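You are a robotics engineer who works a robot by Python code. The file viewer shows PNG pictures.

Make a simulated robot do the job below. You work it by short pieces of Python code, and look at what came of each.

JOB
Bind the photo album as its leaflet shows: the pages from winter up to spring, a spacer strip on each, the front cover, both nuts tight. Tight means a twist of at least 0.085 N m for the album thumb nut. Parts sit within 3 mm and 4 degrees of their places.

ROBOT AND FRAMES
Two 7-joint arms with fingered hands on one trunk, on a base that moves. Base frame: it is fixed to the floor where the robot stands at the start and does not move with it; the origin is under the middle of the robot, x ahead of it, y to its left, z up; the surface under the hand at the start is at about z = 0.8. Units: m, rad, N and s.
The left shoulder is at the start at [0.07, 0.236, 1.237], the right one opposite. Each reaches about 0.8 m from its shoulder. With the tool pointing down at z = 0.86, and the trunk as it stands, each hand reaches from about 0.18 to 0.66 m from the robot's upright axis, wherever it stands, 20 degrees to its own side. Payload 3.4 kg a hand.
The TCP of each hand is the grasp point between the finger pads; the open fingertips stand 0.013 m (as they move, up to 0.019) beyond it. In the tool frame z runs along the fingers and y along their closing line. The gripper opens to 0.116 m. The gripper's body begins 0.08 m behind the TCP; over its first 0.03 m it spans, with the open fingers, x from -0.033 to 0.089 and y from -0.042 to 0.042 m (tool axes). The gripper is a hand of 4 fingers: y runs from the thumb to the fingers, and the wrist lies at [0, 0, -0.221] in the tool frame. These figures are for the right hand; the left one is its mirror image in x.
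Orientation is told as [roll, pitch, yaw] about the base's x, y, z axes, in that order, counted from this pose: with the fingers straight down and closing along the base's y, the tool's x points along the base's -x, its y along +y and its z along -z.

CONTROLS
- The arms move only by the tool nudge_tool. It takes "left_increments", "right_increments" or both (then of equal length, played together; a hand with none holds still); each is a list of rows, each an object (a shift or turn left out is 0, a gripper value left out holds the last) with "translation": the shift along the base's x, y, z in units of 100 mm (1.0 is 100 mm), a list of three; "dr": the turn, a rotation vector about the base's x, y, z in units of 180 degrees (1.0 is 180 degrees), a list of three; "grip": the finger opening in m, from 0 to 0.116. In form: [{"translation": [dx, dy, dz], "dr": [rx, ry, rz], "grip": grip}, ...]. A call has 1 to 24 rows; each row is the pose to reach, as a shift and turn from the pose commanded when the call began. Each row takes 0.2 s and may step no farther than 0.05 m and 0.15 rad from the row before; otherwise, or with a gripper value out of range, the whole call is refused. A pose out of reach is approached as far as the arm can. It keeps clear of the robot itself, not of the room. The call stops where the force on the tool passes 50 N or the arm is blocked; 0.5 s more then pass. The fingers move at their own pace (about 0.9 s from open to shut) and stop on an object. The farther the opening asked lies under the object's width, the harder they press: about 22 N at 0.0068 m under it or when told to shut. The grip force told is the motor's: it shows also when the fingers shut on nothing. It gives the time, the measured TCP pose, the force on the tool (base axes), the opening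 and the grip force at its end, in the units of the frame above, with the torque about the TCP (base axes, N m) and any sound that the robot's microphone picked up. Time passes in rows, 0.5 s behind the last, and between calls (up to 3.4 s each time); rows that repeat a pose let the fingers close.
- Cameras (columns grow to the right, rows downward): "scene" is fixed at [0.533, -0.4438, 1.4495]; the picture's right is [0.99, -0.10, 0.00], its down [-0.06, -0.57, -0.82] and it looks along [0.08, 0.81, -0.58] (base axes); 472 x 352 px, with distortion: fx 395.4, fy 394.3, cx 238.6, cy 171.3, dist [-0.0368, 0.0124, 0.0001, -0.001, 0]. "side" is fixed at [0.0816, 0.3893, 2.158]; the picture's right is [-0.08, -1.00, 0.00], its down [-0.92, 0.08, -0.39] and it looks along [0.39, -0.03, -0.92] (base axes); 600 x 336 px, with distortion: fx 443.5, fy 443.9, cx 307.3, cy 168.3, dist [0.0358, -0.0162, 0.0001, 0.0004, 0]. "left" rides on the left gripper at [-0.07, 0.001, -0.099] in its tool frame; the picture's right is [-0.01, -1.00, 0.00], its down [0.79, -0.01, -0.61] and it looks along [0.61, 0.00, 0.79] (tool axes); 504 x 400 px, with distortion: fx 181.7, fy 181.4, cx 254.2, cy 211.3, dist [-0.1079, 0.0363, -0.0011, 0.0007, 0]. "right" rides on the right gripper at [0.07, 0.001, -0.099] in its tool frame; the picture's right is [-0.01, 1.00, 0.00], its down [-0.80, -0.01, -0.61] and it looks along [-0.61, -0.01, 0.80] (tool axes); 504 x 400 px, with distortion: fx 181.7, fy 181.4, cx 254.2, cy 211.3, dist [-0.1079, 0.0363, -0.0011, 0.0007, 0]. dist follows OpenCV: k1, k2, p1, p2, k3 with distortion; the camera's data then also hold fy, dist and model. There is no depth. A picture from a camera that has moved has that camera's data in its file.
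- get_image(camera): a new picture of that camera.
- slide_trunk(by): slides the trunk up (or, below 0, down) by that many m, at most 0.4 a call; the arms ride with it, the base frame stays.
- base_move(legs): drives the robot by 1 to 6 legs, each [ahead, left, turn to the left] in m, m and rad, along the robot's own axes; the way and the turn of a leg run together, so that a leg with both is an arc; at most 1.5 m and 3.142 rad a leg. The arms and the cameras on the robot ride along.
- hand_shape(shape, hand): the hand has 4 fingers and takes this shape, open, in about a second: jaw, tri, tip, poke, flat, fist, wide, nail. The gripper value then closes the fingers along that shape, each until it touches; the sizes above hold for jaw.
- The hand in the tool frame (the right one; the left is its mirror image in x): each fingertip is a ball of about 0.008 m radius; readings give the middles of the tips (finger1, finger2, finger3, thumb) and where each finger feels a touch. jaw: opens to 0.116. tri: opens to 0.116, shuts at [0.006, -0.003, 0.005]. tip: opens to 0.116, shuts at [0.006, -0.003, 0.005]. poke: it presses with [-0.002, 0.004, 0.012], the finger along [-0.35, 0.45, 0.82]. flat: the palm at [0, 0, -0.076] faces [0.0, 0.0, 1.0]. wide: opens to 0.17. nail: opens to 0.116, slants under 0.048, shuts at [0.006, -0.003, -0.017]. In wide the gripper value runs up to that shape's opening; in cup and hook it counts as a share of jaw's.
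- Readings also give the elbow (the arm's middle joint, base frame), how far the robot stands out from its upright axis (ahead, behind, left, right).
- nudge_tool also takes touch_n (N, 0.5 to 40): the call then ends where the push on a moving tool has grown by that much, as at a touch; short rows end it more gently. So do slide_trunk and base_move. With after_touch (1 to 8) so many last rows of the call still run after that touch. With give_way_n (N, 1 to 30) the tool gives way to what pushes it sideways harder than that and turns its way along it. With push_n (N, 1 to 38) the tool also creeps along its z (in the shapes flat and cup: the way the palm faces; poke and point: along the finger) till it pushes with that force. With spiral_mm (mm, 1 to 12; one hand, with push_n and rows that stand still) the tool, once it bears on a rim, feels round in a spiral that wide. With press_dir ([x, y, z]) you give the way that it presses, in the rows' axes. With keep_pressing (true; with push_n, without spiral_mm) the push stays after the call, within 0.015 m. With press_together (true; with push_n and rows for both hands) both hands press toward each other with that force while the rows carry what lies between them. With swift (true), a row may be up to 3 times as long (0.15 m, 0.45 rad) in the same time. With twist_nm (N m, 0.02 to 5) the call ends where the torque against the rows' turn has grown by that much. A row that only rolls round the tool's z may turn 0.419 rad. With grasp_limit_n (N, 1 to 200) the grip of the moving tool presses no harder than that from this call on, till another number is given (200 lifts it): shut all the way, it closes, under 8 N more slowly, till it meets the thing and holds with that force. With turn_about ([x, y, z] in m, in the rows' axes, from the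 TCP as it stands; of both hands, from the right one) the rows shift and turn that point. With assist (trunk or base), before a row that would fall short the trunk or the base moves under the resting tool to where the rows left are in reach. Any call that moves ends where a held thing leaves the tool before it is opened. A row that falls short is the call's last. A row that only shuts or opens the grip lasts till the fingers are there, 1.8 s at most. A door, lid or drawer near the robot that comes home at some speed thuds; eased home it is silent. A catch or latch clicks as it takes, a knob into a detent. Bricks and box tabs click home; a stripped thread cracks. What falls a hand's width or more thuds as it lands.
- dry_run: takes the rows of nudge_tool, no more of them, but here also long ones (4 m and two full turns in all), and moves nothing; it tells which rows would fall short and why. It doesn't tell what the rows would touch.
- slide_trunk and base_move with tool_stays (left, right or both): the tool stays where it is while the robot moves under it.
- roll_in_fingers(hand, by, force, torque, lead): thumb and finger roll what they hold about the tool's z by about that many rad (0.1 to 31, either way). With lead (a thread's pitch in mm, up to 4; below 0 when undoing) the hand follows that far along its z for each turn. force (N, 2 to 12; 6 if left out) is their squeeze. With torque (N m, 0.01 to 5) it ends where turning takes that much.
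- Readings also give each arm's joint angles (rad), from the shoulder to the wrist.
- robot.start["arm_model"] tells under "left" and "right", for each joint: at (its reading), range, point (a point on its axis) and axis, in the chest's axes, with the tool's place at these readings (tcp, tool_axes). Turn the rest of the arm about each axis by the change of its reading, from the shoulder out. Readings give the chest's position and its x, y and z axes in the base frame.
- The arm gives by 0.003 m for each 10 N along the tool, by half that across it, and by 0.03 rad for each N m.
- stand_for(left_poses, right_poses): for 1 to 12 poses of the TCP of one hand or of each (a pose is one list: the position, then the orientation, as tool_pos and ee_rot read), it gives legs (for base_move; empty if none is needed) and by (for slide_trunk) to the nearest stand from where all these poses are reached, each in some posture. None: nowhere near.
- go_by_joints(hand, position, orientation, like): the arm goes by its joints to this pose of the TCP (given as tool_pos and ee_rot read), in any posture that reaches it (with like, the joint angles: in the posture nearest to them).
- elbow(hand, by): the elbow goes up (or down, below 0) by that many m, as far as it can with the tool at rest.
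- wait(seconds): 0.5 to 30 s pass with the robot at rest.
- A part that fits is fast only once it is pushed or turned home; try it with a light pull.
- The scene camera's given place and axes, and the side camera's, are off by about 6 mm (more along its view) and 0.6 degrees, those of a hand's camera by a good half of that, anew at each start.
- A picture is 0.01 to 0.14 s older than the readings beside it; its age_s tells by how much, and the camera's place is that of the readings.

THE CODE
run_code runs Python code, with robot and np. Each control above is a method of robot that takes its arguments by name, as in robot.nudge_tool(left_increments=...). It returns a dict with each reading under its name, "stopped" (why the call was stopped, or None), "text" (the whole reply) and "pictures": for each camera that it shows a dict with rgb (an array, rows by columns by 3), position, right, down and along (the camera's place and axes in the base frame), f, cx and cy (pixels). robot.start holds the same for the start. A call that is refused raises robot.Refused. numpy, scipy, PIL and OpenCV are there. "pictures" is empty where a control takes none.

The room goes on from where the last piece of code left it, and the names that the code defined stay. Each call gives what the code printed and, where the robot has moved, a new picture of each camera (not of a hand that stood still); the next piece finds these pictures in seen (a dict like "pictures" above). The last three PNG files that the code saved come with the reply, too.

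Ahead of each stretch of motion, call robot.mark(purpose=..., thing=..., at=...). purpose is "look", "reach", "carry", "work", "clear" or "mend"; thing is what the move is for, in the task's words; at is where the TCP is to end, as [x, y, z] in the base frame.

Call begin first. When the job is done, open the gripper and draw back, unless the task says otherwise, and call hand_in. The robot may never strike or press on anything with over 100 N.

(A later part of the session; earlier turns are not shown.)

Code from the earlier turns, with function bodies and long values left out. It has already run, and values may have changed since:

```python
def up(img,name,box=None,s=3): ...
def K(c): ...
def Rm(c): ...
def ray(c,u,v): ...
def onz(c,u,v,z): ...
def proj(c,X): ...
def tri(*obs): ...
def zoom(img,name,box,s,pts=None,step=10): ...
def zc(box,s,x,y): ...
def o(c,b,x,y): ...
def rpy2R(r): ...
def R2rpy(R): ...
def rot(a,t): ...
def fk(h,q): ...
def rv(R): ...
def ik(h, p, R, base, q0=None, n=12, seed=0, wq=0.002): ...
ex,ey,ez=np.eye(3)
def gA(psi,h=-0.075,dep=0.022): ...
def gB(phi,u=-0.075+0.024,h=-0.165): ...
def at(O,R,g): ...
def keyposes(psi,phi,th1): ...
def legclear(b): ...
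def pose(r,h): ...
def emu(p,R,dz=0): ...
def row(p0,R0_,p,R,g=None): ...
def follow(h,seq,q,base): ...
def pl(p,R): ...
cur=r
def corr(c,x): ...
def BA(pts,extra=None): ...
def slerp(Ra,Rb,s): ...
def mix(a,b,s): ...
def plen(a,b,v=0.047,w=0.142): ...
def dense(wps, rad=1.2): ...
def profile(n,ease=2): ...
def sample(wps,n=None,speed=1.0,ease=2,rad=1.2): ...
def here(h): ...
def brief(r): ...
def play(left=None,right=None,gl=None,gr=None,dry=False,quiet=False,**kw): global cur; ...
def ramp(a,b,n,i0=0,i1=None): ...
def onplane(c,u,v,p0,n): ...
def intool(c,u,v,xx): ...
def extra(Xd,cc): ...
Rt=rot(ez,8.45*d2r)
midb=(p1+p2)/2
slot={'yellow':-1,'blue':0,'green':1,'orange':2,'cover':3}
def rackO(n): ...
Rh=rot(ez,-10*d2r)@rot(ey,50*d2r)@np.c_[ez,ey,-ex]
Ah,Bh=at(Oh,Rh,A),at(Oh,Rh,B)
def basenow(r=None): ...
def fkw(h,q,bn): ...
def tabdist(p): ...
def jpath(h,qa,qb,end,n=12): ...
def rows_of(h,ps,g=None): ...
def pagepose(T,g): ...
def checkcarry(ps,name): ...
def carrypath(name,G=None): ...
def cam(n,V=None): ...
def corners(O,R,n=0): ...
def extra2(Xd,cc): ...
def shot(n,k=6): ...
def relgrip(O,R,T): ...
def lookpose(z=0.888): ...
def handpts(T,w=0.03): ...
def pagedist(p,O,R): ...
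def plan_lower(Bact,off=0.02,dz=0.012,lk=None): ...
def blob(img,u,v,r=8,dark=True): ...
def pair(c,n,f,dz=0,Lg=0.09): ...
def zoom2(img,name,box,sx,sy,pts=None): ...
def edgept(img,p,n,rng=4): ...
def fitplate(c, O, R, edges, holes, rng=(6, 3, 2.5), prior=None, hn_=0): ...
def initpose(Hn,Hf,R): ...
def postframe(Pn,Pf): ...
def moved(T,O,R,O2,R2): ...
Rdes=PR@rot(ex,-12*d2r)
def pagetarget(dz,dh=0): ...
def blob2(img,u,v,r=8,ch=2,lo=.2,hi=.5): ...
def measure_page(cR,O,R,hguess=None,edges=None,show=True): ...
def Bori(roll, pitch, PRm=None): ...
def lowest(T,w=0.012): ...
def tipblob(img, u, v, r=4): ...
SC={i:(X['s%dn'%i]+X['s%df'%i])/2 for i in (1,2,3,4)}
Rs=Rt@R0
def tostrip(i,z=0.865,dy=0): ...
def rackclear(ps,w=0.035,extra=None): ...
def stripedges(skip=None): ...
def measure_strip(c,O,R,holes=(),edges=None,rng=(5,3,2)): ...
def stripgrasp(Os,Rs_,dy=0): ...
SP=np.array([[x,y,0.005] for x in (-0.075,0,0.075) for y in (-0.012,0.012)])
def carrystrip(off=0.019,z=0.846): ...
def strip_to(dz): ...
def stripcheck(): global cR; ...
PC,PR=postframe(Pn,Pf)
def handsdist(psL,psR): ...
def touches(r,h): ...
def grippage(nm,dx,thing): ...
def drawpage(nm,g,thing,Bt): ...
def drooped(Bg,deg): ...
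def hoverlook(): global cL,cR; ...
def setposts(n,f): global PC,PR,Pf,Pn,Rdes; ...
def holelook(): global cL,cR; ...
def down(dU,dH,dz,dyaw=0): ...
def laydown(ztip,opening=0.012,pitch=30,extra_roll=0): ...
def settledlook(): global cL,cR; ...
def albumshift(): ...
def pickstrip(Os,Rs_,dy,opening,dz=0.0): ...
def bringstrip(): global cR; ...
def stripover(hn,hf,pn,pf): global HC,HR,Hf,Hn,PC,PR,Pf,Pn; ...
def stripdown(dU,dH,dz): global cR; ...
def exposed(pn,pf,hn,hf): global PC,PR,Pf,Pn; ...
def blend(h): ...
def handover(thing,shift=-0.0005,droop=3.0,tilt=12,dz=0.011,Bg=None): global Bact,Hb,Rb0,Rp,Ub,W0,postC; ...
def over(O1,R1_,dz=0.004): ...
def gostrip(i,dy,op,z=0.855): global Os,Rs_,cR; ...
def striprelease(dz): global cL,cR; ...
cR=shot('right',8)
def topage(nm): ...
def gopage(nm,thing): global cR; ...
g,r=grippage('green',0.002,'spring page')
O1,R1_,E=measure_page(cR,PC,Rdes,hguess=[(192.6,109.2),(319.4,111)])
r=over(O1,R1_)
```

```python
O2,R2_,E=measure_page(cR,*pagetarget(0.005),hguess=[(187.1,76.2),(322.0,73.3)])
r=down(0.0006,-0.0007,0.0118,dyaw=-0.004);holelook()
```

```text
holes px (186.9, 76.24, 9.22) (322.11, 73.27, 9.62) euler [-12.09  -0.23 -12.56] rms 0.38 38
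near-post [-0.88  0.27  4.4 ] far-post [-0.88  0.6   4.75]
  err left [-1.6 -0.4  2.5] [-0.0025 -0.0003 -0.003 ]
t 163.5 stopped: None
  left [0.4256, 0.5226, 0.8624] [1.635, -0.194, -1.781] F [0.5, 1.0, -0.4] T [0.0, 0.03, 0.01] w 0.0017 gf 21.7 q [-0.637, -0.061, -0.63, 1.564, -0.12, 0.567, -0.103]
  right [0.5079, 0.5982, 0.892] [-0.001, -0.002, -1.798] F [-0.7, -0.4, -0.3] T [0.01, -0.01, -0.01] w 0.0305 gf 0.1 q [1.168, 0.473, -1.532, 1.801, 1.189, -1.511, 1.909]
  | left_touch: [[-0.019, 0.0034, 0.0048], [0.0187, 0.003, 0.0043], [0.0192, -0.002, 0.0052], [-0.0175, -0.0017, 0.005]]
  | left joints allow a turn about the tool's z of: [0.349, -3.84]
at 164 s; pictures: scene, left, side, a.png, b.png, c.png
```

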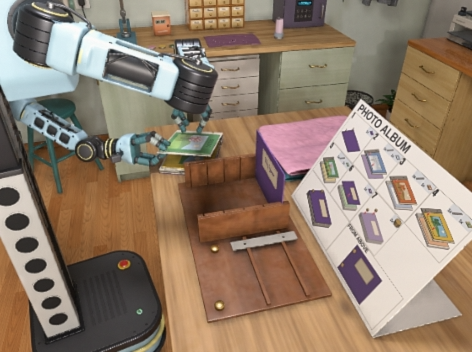

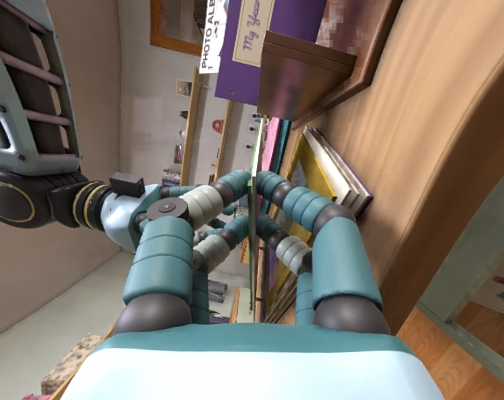

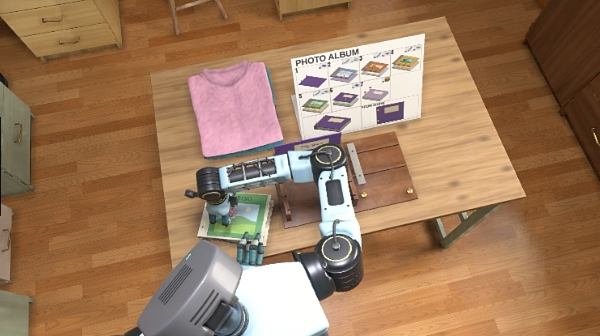

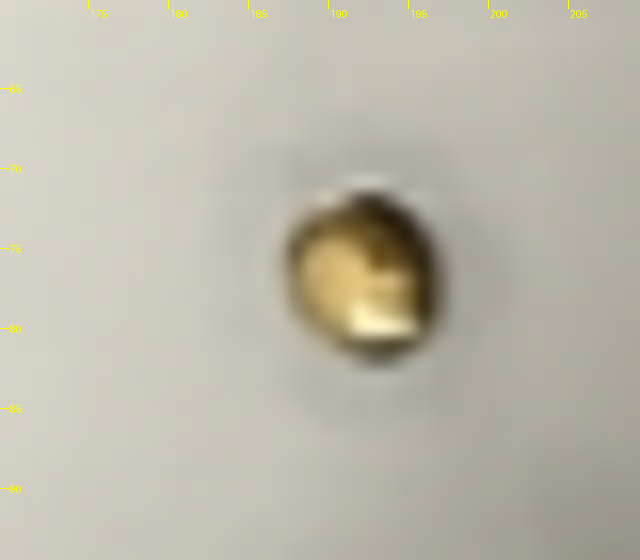

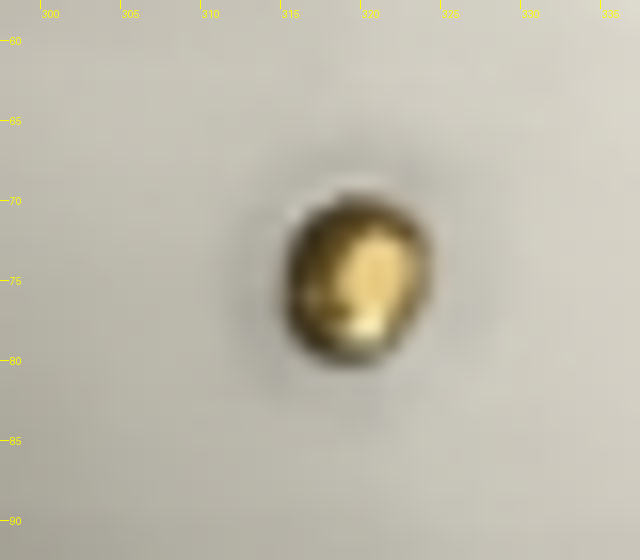

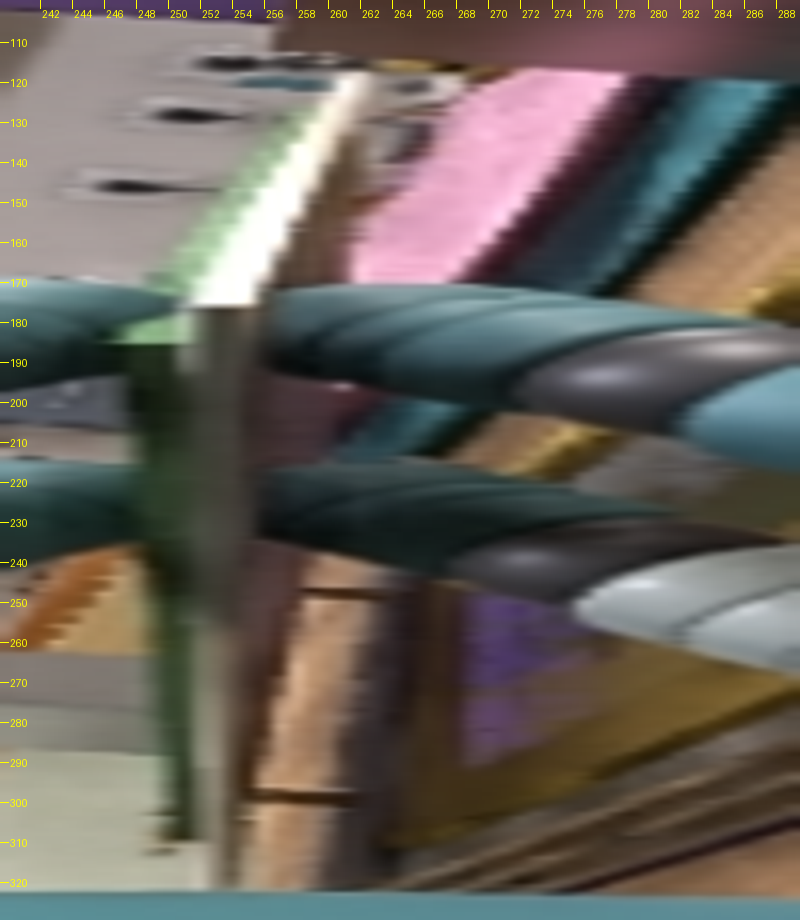

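```python
stack=0.8187
psL=laydown(0.8325,opening=0.017,extra_roll=3);print([round(float(lowest(p)),4) for p in [here('left')]+psL])
def holdpose(z): 
    a=here('right');p=a[0]+PR[:,1]*((PC-a[0])@PR[:,1]+0.017)+PR[:,0]*((PC-a[0])@PR[:,0]);p[2]=z;return (p,a[1])
a=here('right');hp=holdpose(0.853)
psR=sample([a,(hp[0]+0.03*ez-0.015*PR[:,1],hp[1]),hp],n=7)
if play(left=psL,right=psR,dry=True):
    robot.mark(purpose="carry",thing="spring page",at=psL[-1][0].tolist())
    r=play(left=psL,right=psR,gl=[0.004]*4+[0.007]*3,gr=0.02);print(r['left_fingertips'])
    cR=shot('right',6);cL=shot('left',6);zoom(cR['rgb'],'a.png',(130,130,380,300),5);zoom(cL['rgb'],'b.png',(180,90,320,330),5)
```

```text
[0.8009, 0.8017, 0.8041, 0.8077, 0.8117, 0.8161, 0.8192, 0.8204]
7 rows: every row is in reach
  err left [ 0.5 -0.1  1.4] [ 0.0004 -0.0014 -0.0008]
  err right [-0.6  0.3  1.4] [-0.0019  0.0005  0.0018]
t 167.5 stopped: None
  left [0.4368, 0.52, 0.8504] [1.041, -0.16, -1.701] F [-0.6, -0.2, 0.2] T [0.1, -0.09, 0.06] w 0.0081 gf 4.5 q [-0.468, 0.115, -0.913, 1.948, 2.344, 0.595, -2.375]
  right [0.5271, 0.6848, 0.8544] [0.0, -0.002, -1.798] F [1.1, -0.1, 0.6] T [-0.02, 0.04, 0.0] w 0.0208 gf 0.1 q [1.138, 0.133, -1.543, 1.316, 1.161, -1.438, 1.782]
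  | left_touch: [[-0.0186, 0.0037, 0.0063], [0.0189, 0.0051, 0.0076], [0.0178, -0.0044, 0.0013], [-0.0187, -0.0064, 0.0013]]
  | left joints allow a turn about the tool's z of: [1.92, -0.873]
  | right joints allow a turn about the tool's z of: [1.571, -4.712]
[[-0.0196, 0.0091, 0.0025], [0.019, 0.0095, 0.0038], [0.0195, -0.0093, 0.0043], [-0.0183, -0.0114, 0.0042]]
at 167 s; pictures: scene, right, left, side, a.png, b.png
```

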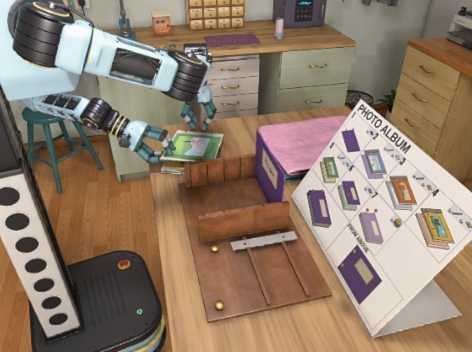

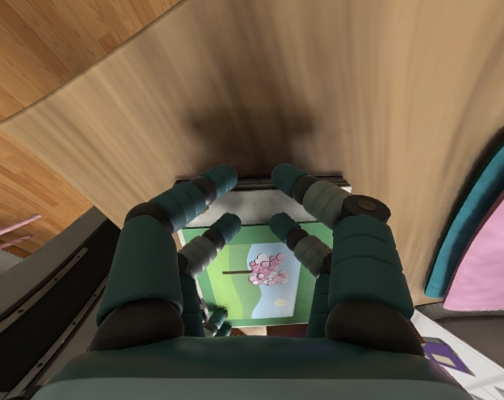

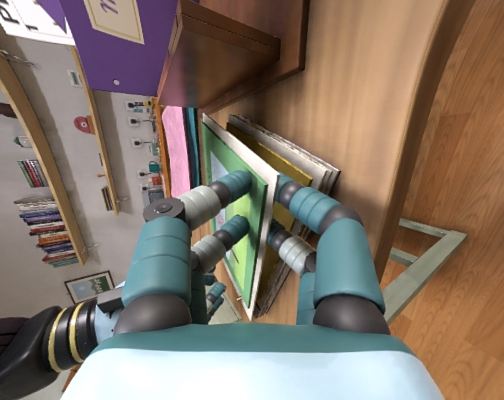

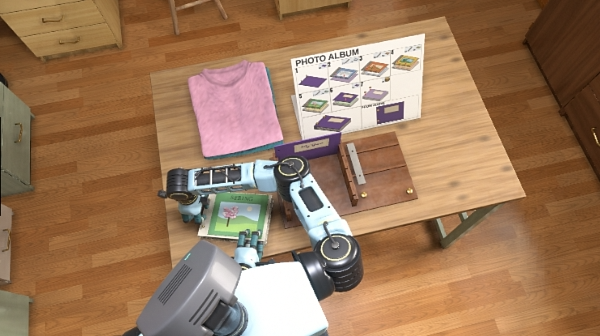

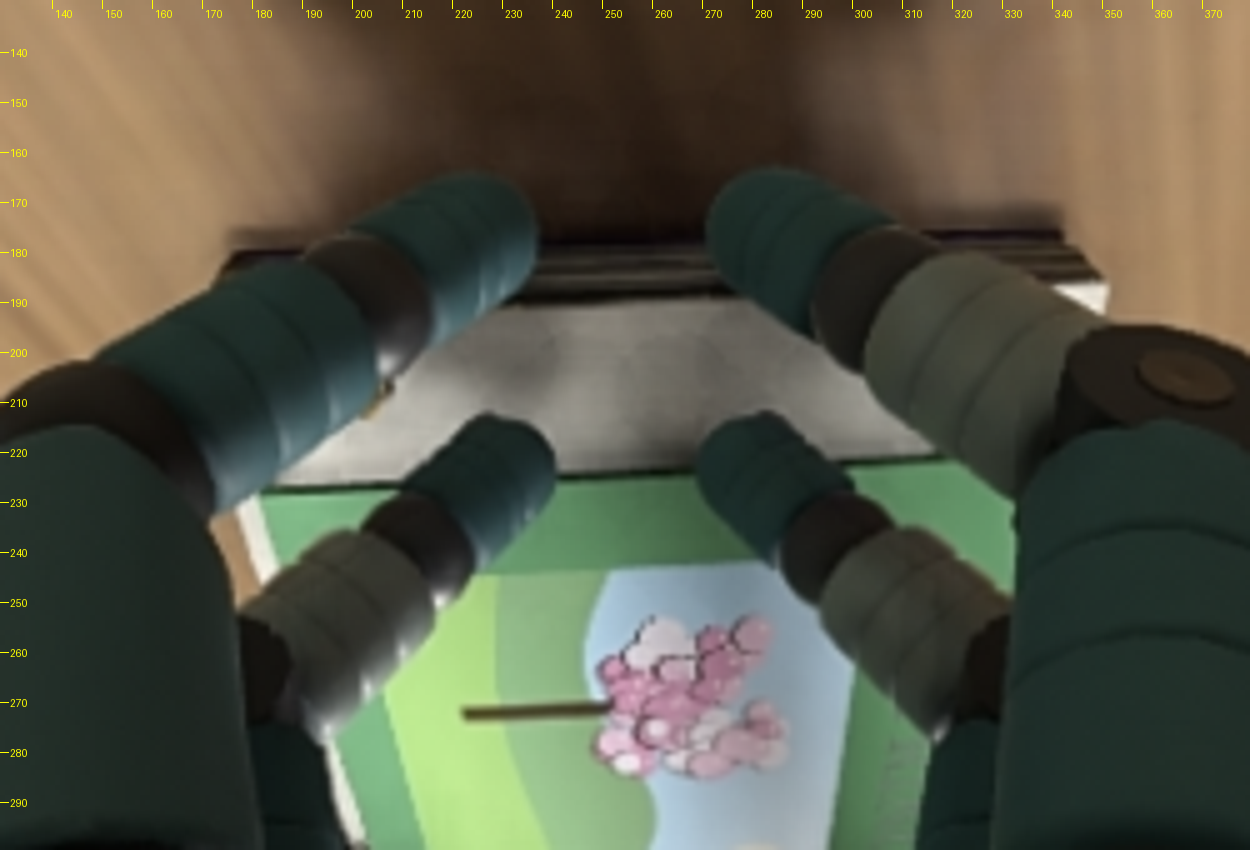

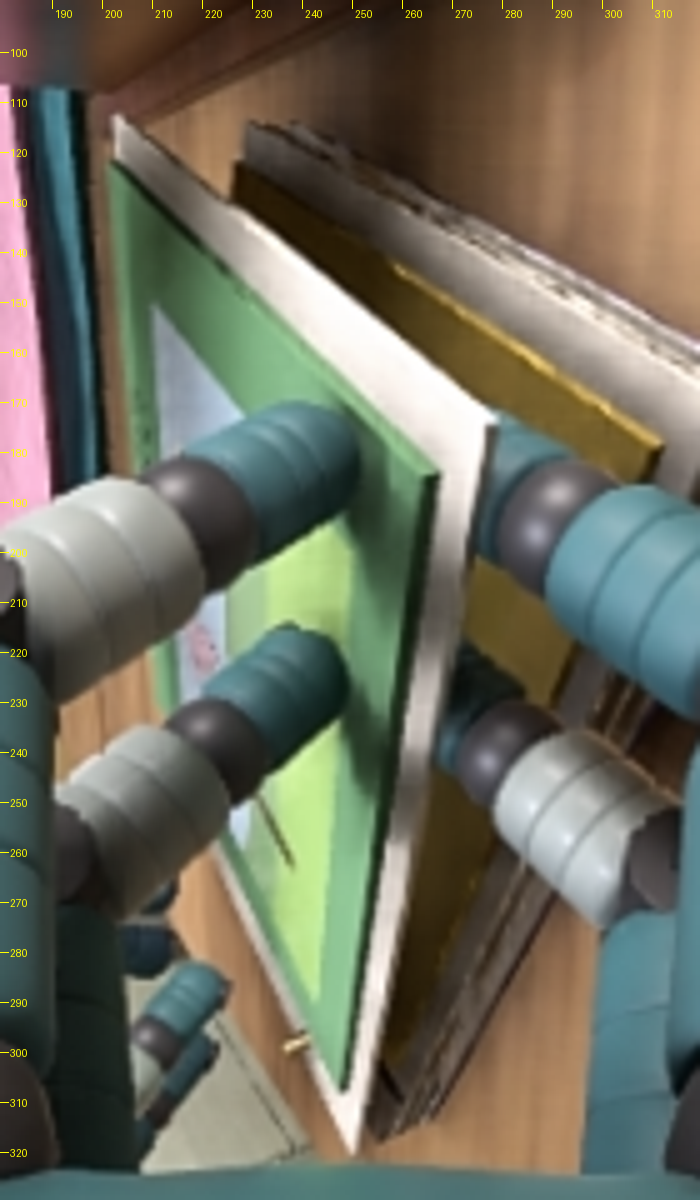

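```python
import inspect
names=[k for k,v in globals().items() if callable(v) and getattr(v,'__module__',None) in (None,'__main__','builtins') and hasattr(v,'__code__')]
cR=shot('right');cS=shot('scene');cL=shot('left')
up(cR['rgb'],'a.png',s=2);up(cS['rgb'],'b.png',s=2);up(cL['rgb'],'c.png',s=2)
```

```text
at 167 s; pictures: a.png, b.png, c.png
```

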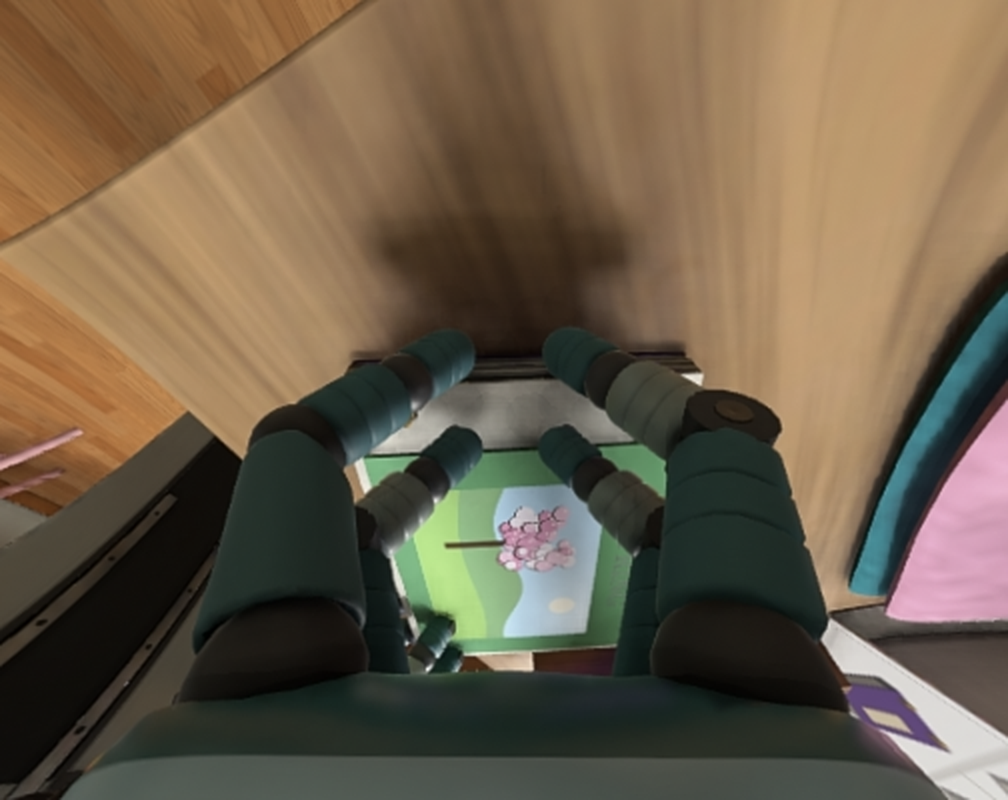

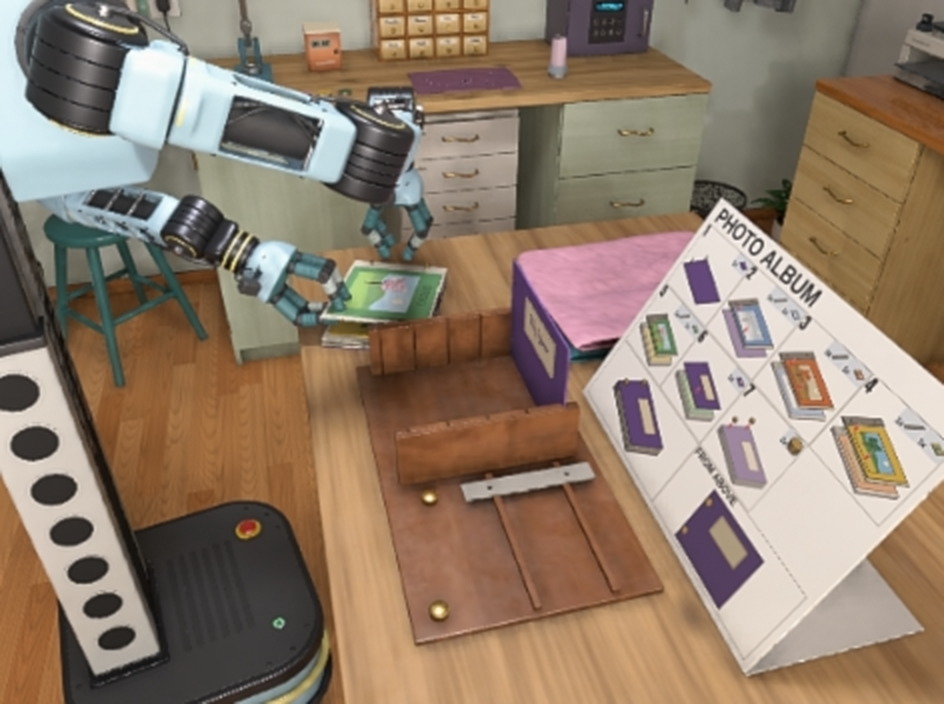

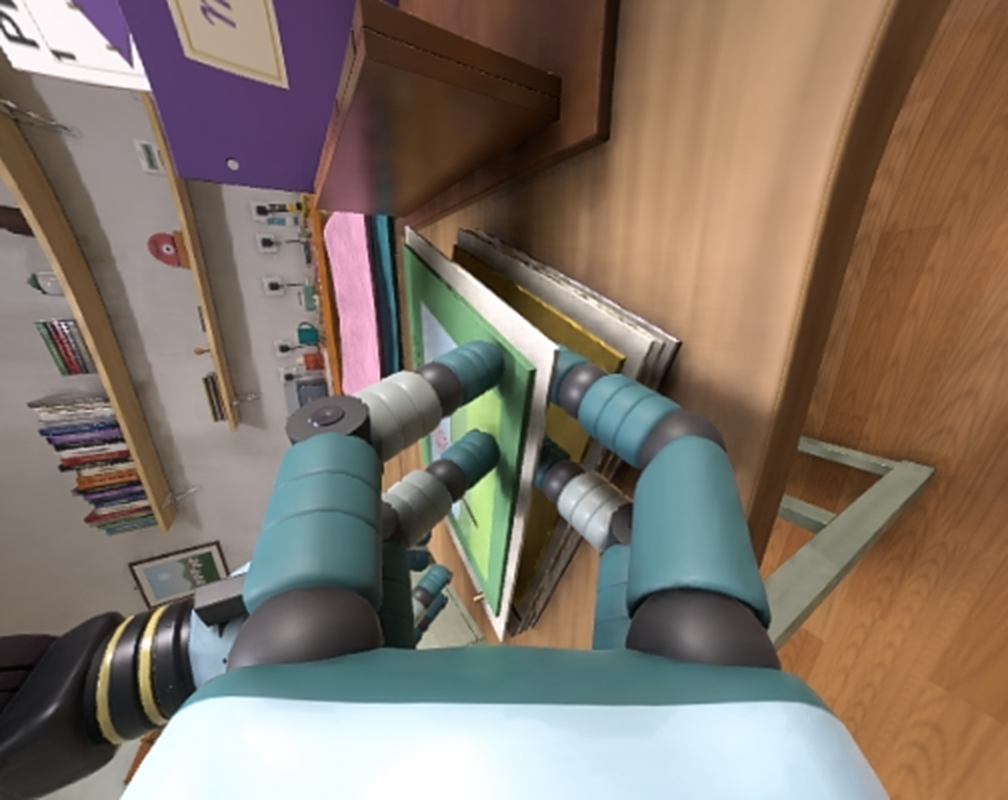

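```python
a=here('right');print(a[0],stack)
b=(np.array([a[0][0],a[0][1],0.8335]),a[1])
robot.mark(purpose="work",thing="spring page",at=b[0].tolist())
zs=[0.846,0.841,0.838,0.836,0.8345,0.8335]
r=play(right=[(np.array([a[0][0],a[0][1],z]),a[1]) for z in zs],touch_n=2.5)
print(r.get('right_touch'),r['right_fingertips'],r['left_fingertips'])
cR=shot('right');cL=shot('left')
zoom(cR['rgb'],'a.png',(160,150,370,340),5);zoom(cL['rgb'],'b.png',(190,100,360,330),4)
```

```text
[0.52768348 0.68453813 0.853     ] 0.8187
t 169.3 stopped: stopped in row 6 (right hand): the force on the tool changed by as much as was asked; the commanded pose now lies on the row's line, as far along as the tool got
  left [0.4368, 0.5201, 0.8504] [1.041, -0.161, -1.701] F [0.7, 1.2, 0.3] T [0.04, -0.04, 0.07] w 0.0082 gf 4.1 q [-0.468, 0.117, -0.913, 1.948, 2.346, 0.595, -2.375]
  right [0.527, 0.6863, 0.8374] [0.0, -0.004, -1.798] F [-0.3, -0.9, -0.5] T [-0.01, 0.03, -0.02] w 0.0208 gf 0.1 q [1.11, 0.122, -1.553, 1.285, 1.14, -1.41, 1.772]
  | left_touch: [[-0.0177, 0.0037, 0.0062], [0.0202, 0.0053, 0.0067], [0.0186, -0.0053, 0.0009], [-0.0183, -0.0053, 0.0005]]
  | right joints allow a turn about the tool's z of: [1.571, -4.712]
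  | stopped in row 6 (right hand): the force on the tool changed by as much as was asked; the commanded pose now lies on the row's line, as far along as the tool got
None [[0.0184, 0.0181, 0.005], [-0.0187, 0.0182, 0.0039], [-0.0188, -0.0179, 0.0044], [0.0186, -0.0179, 0.0045]] [[-0.0196, 0.0091, 0.0025], [0.019, 0.0095, 0.0038], [0.0186, -0.0095, 0.004], [-0.0183, -0.0114, 0.0042]]
at 169 s; pictures: scene, right, side, a.png, b.png
```

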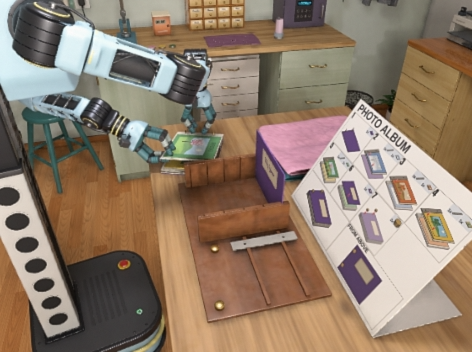

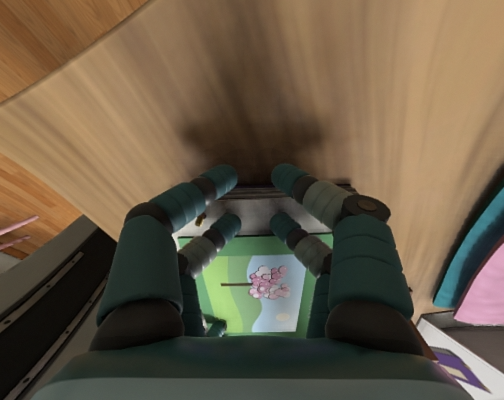

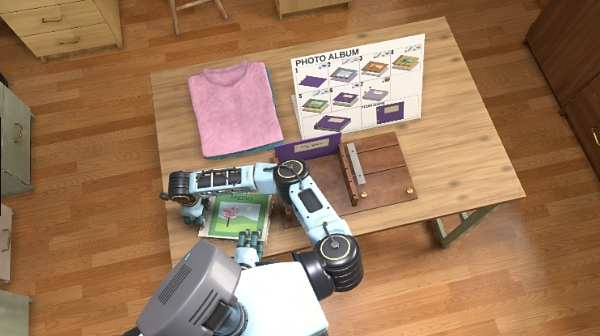

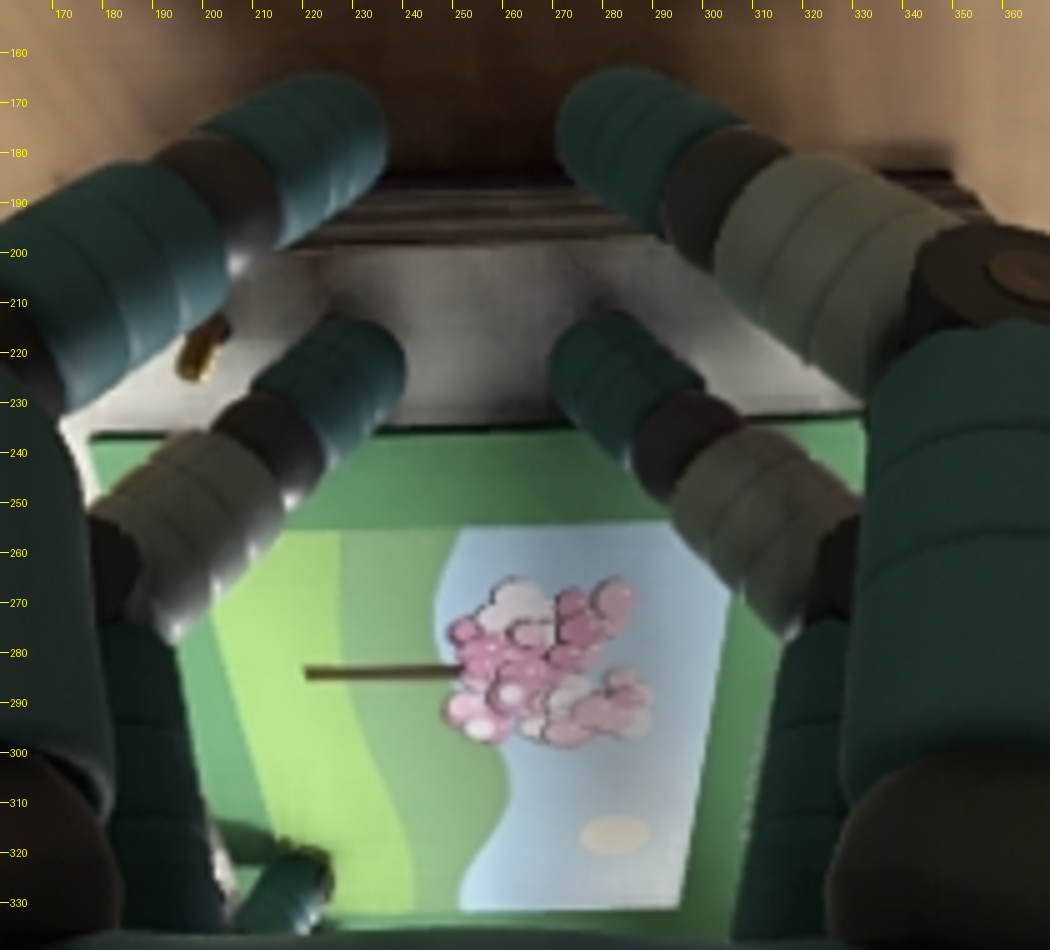

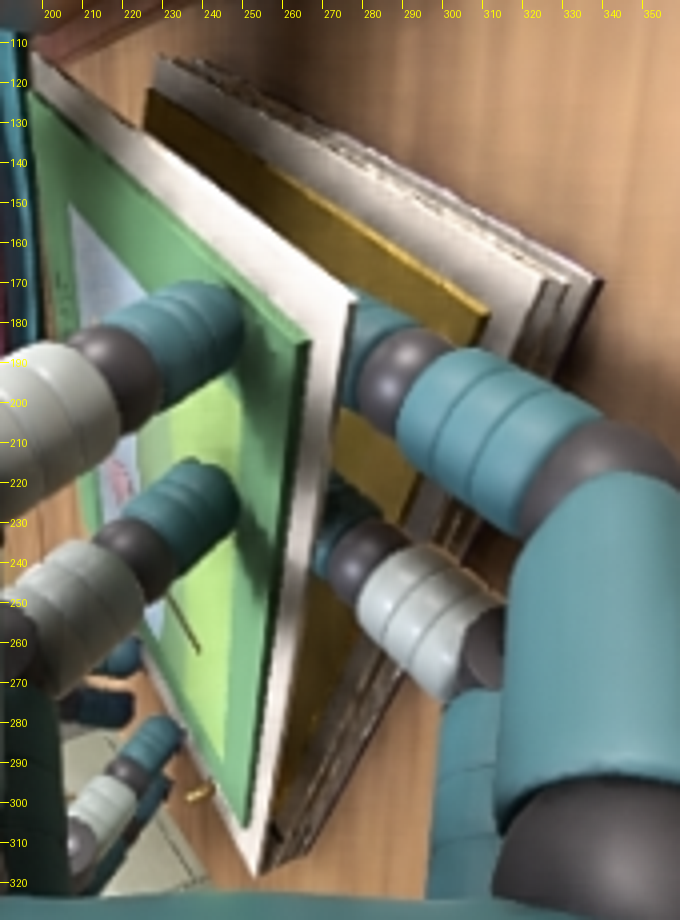

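```python
a=here('left');b=(a[0]-0.042*PR[:,0],a[1])
robot.mark(purpose="clear",thing="spring page",at=b[0].tolist())
r=play(left=[a,a],gl=[0.018,0.018])
ft=np.array(r['left_fingertips']);print(ft,r.get('left_touch'))
if np.abs(ft[:,1]).min()>0.0145:
    r=play(left=[mix(a,b,s) for s in (0.08,0.25,0.5,0.75,0.93,1)])
cR=shot('right');cL=shot('left')
zoom(cR['rgb'],'a.png',(160,150,370,340),5);zoom(cL['rgb'],'b.png',(190,100,360,330),4)
```

```text
err left [ 0.6 -0.4  1.4] [-0.0007 -0.0022  0.0004]
t 170.6 stopped: None
  left [0.4369, 0.5197, 0.8504] [1.042, -0.161, -1.7] F [0.4, 0.5, -0.4] T [-0.01, -0.04, -0.02] w 0.0186 gf 0.0 q [-0.466, 0.117, -0.915, 1.948, 2.349, 0.597, -2.377]
  right [0.5269, 0.6862, 0.8376] [0.0, -0.002, -1.798] F [0.6, -0.4, -0.6] T [0.0, -0.01, 0.02] w 0.0208 gf 0.0 q [1.11, 0.122, -1.553, 1.285, 1.14, -1.41, 1.772]
  | left_mean force: [-0.07, 0.57, -0.74]
  | left_touch: [-, -, -, [-0.0191, -0.0099, -0.001]]
  | right_mean force: [0.06, -0.1, -0.2]
  | left joints allow a turn about the tool's z of: [1.92, -0.873]
[[-0.0192  0.0132  0.0026]
 [ 0.0197  0.0145  0.0037]
 [ 0.0189 -0.015   0.0045]
 [-0.0186 -0.0157  0.0038]] [None, None, None, [-0.0191, -0.0099, -0.001]]
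at 171 s; pictures: scene, left, side, a.png, b.png
```

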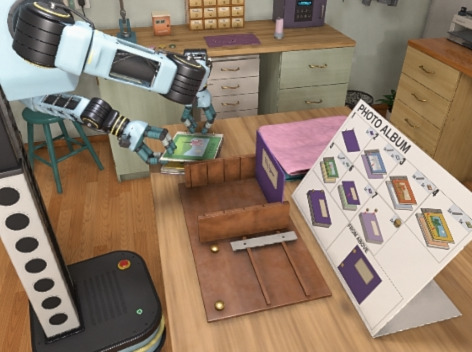

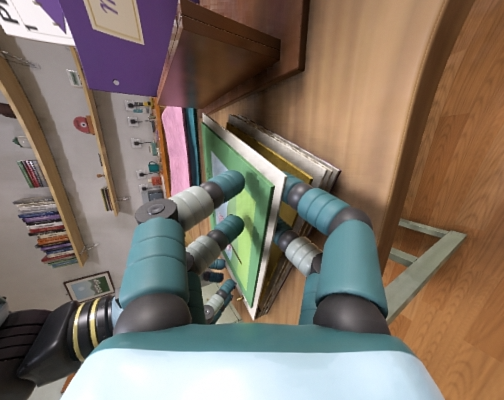

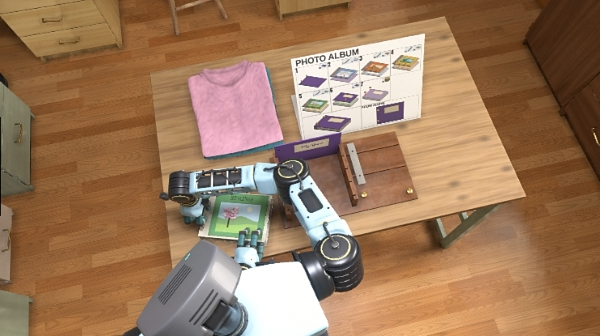

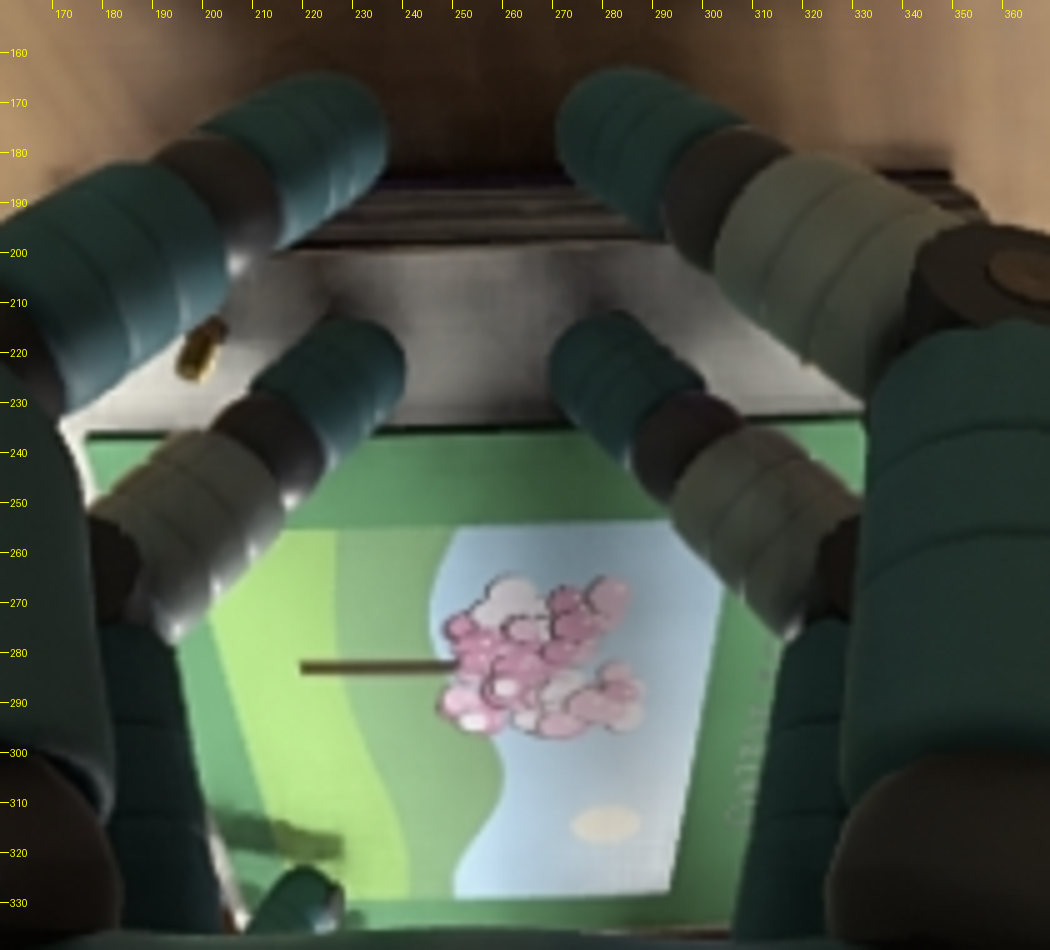

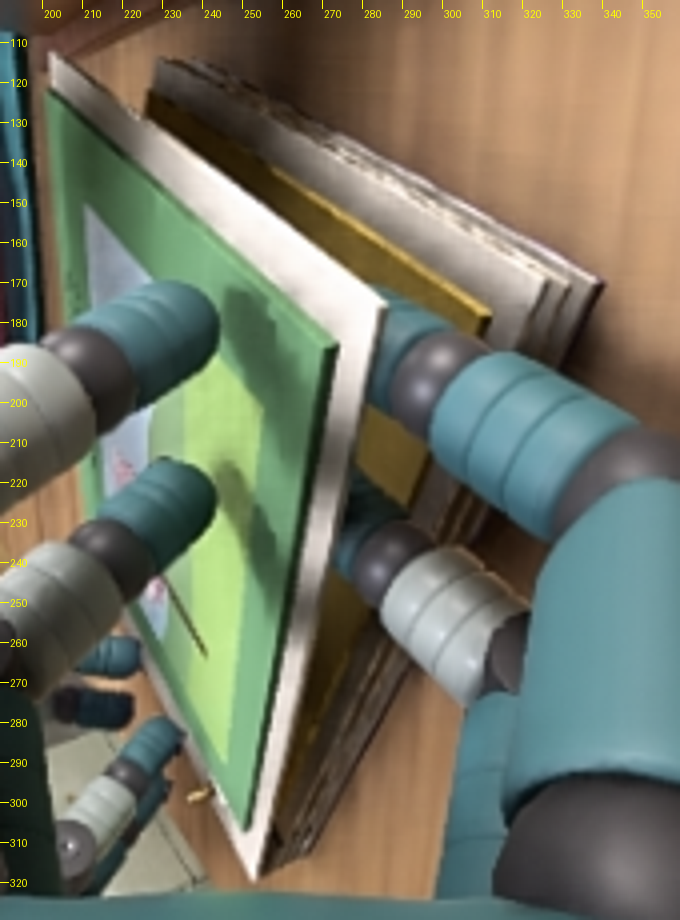

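```python
a=here('left');b=(a[0]-0.042*PR[:,0],a[1])
r=play(left=[mix(a,b,s) for s in (0.08,0.25,0.5,0.75,0.93,1)])
cR=shot('right');cL=shot('left')
zoom(cR['rgb'],'a.png',(160,150,370,340),5);zoom(cL['rgb'],'b.png',(190,100,360,330),4)
```

```text
err left [-0.5  0.1  0.1] [-0.0007 -0.0022  0.0004]
t 172.3 stopped: None
  left [0.3948, 0.5295, 0.8491] [1.042, -0.161, -1.7] F [0.0, 0.7, -0.4] T [0.01, 0.03, 0.01] w 0.0175 gf 0.1 q [-0.588, 0.208, -0.908, 2.033, 2.241, 0.553, -2.299]
  right [0.5268, 0.6863, 0.8376] [0.0, -0.002, -1.798] F [-0.1, -0.2, -0.4] T [0.0, -0.01, 0.0] w 0.0208 gf 0.0 q [1.11, 0.122, -1.553, 1.283, 1.14, -1.41, 1.77]
  | left joints allow a turn about the tool's z of: [2.094, -1.222]
at 172 s; pictures: scene, left, side, a.png, b.png
```

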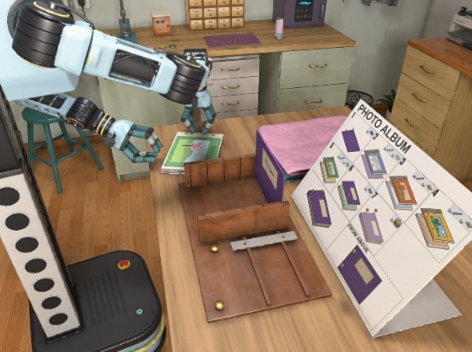

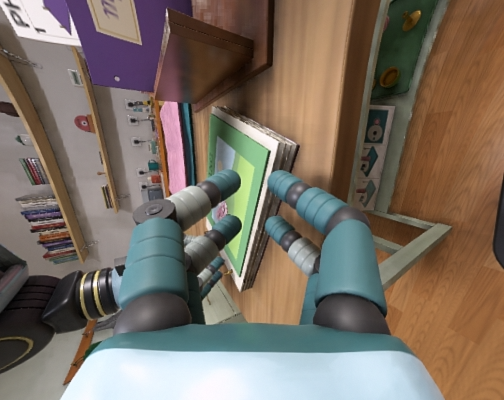

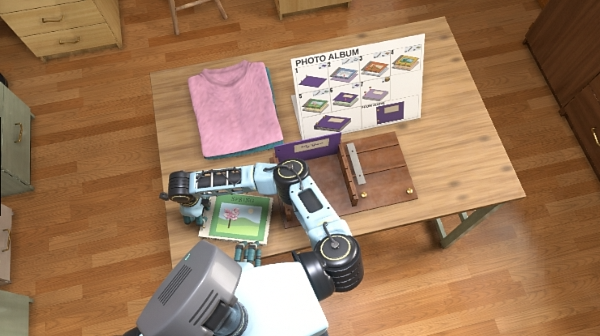

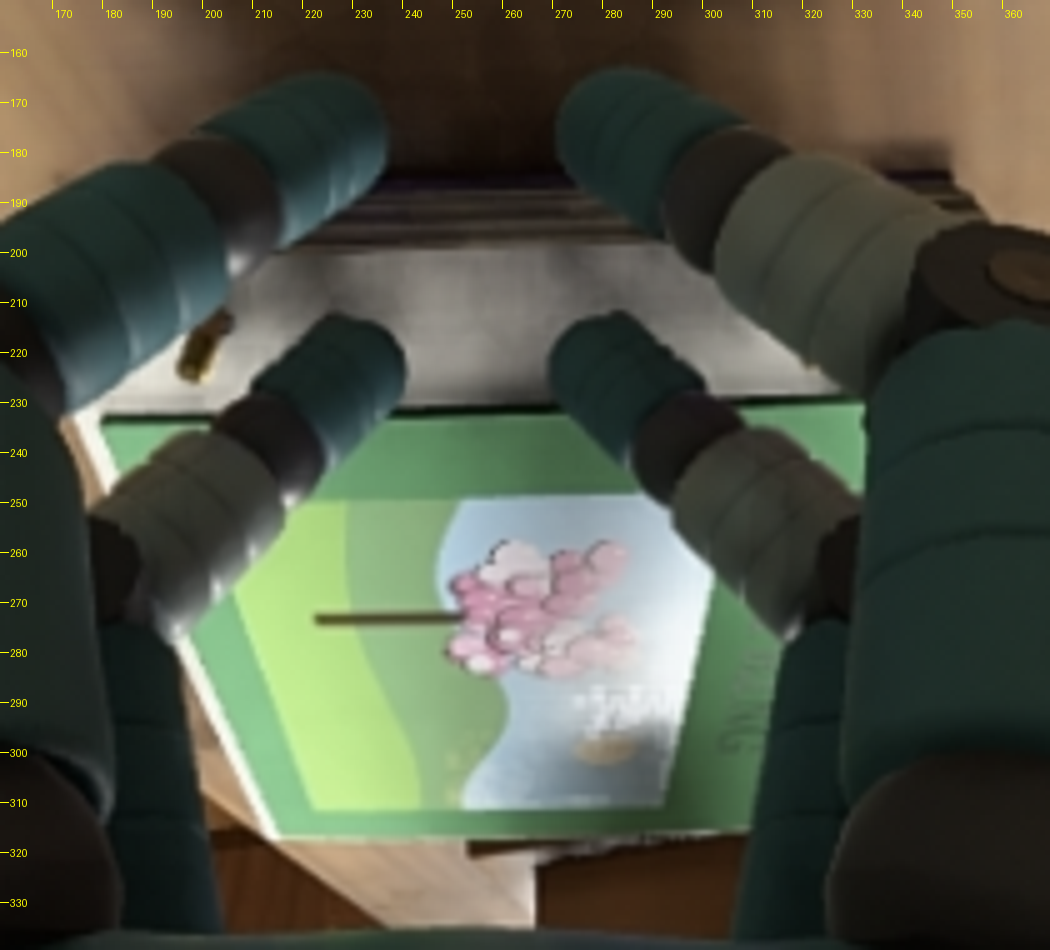

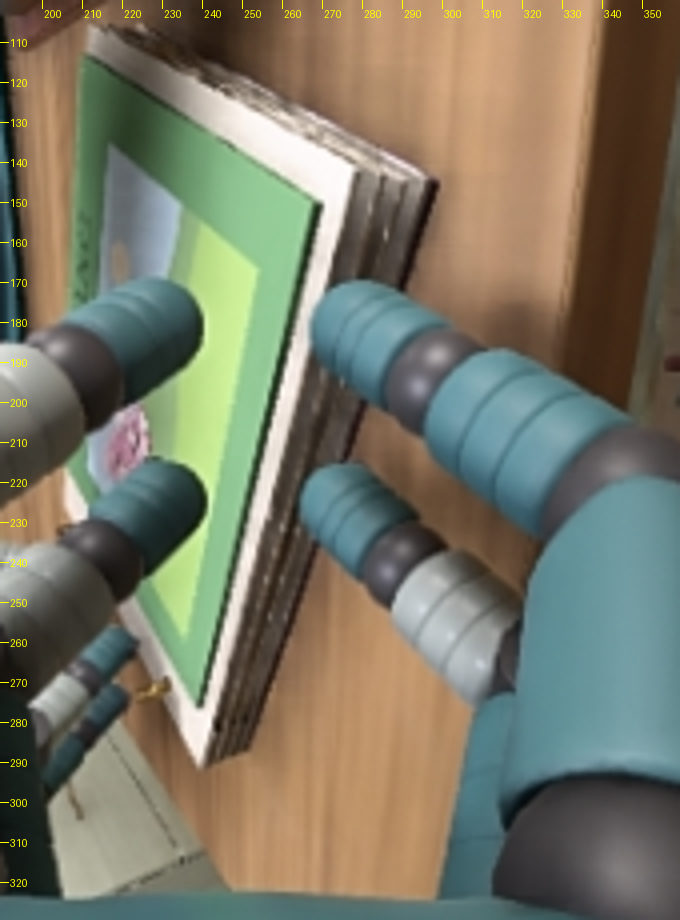

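```python
cR=shot('right',10)
zoom(cR['rgb'],'a.png',(185,175,245,240),14,step=5);zoom(cR['rgb'],'b.png',(295,170,365,240),14,step=5)
tip=onz(cR,197.7,223.3,0.8335);print(tip)
for z in (0.819,0.821,0.823,0.825,0.827): print(z,proj(cR,[[tip[0],tip[1],z]]).round(1))
print(SC[1]@Rt,midb@Rt,slot,rackO('cover')@Rt)
print(Rs,SP.shape)
```

```text
[0.4800277  0.67907536 0.8335    ]
0.819 [[202.3 211. ]]
0.821 [[201.7 212.6]]
0.823 [[201.1 214.2]]
0.825 [[200.5 215.9]]
0.827 [[199.8 217.6]]
[0.67859207 0.0809616  0.81998729] [0.59696542 0.22979199 0.96      ] {'yellow': -1, 'blue': 0, 'green': 1, 'orange': 2, 'cover': 3} [0.73196542 0.32279199 0.885     ]
[[-0.98914447 -0.14694628  0.        ]
 [-0.14694628  0.98914447  0.        ]
 [ 0.          0.         -1.        ]] (6, 3)
at 172 s; pictures: a.png, b.png
```

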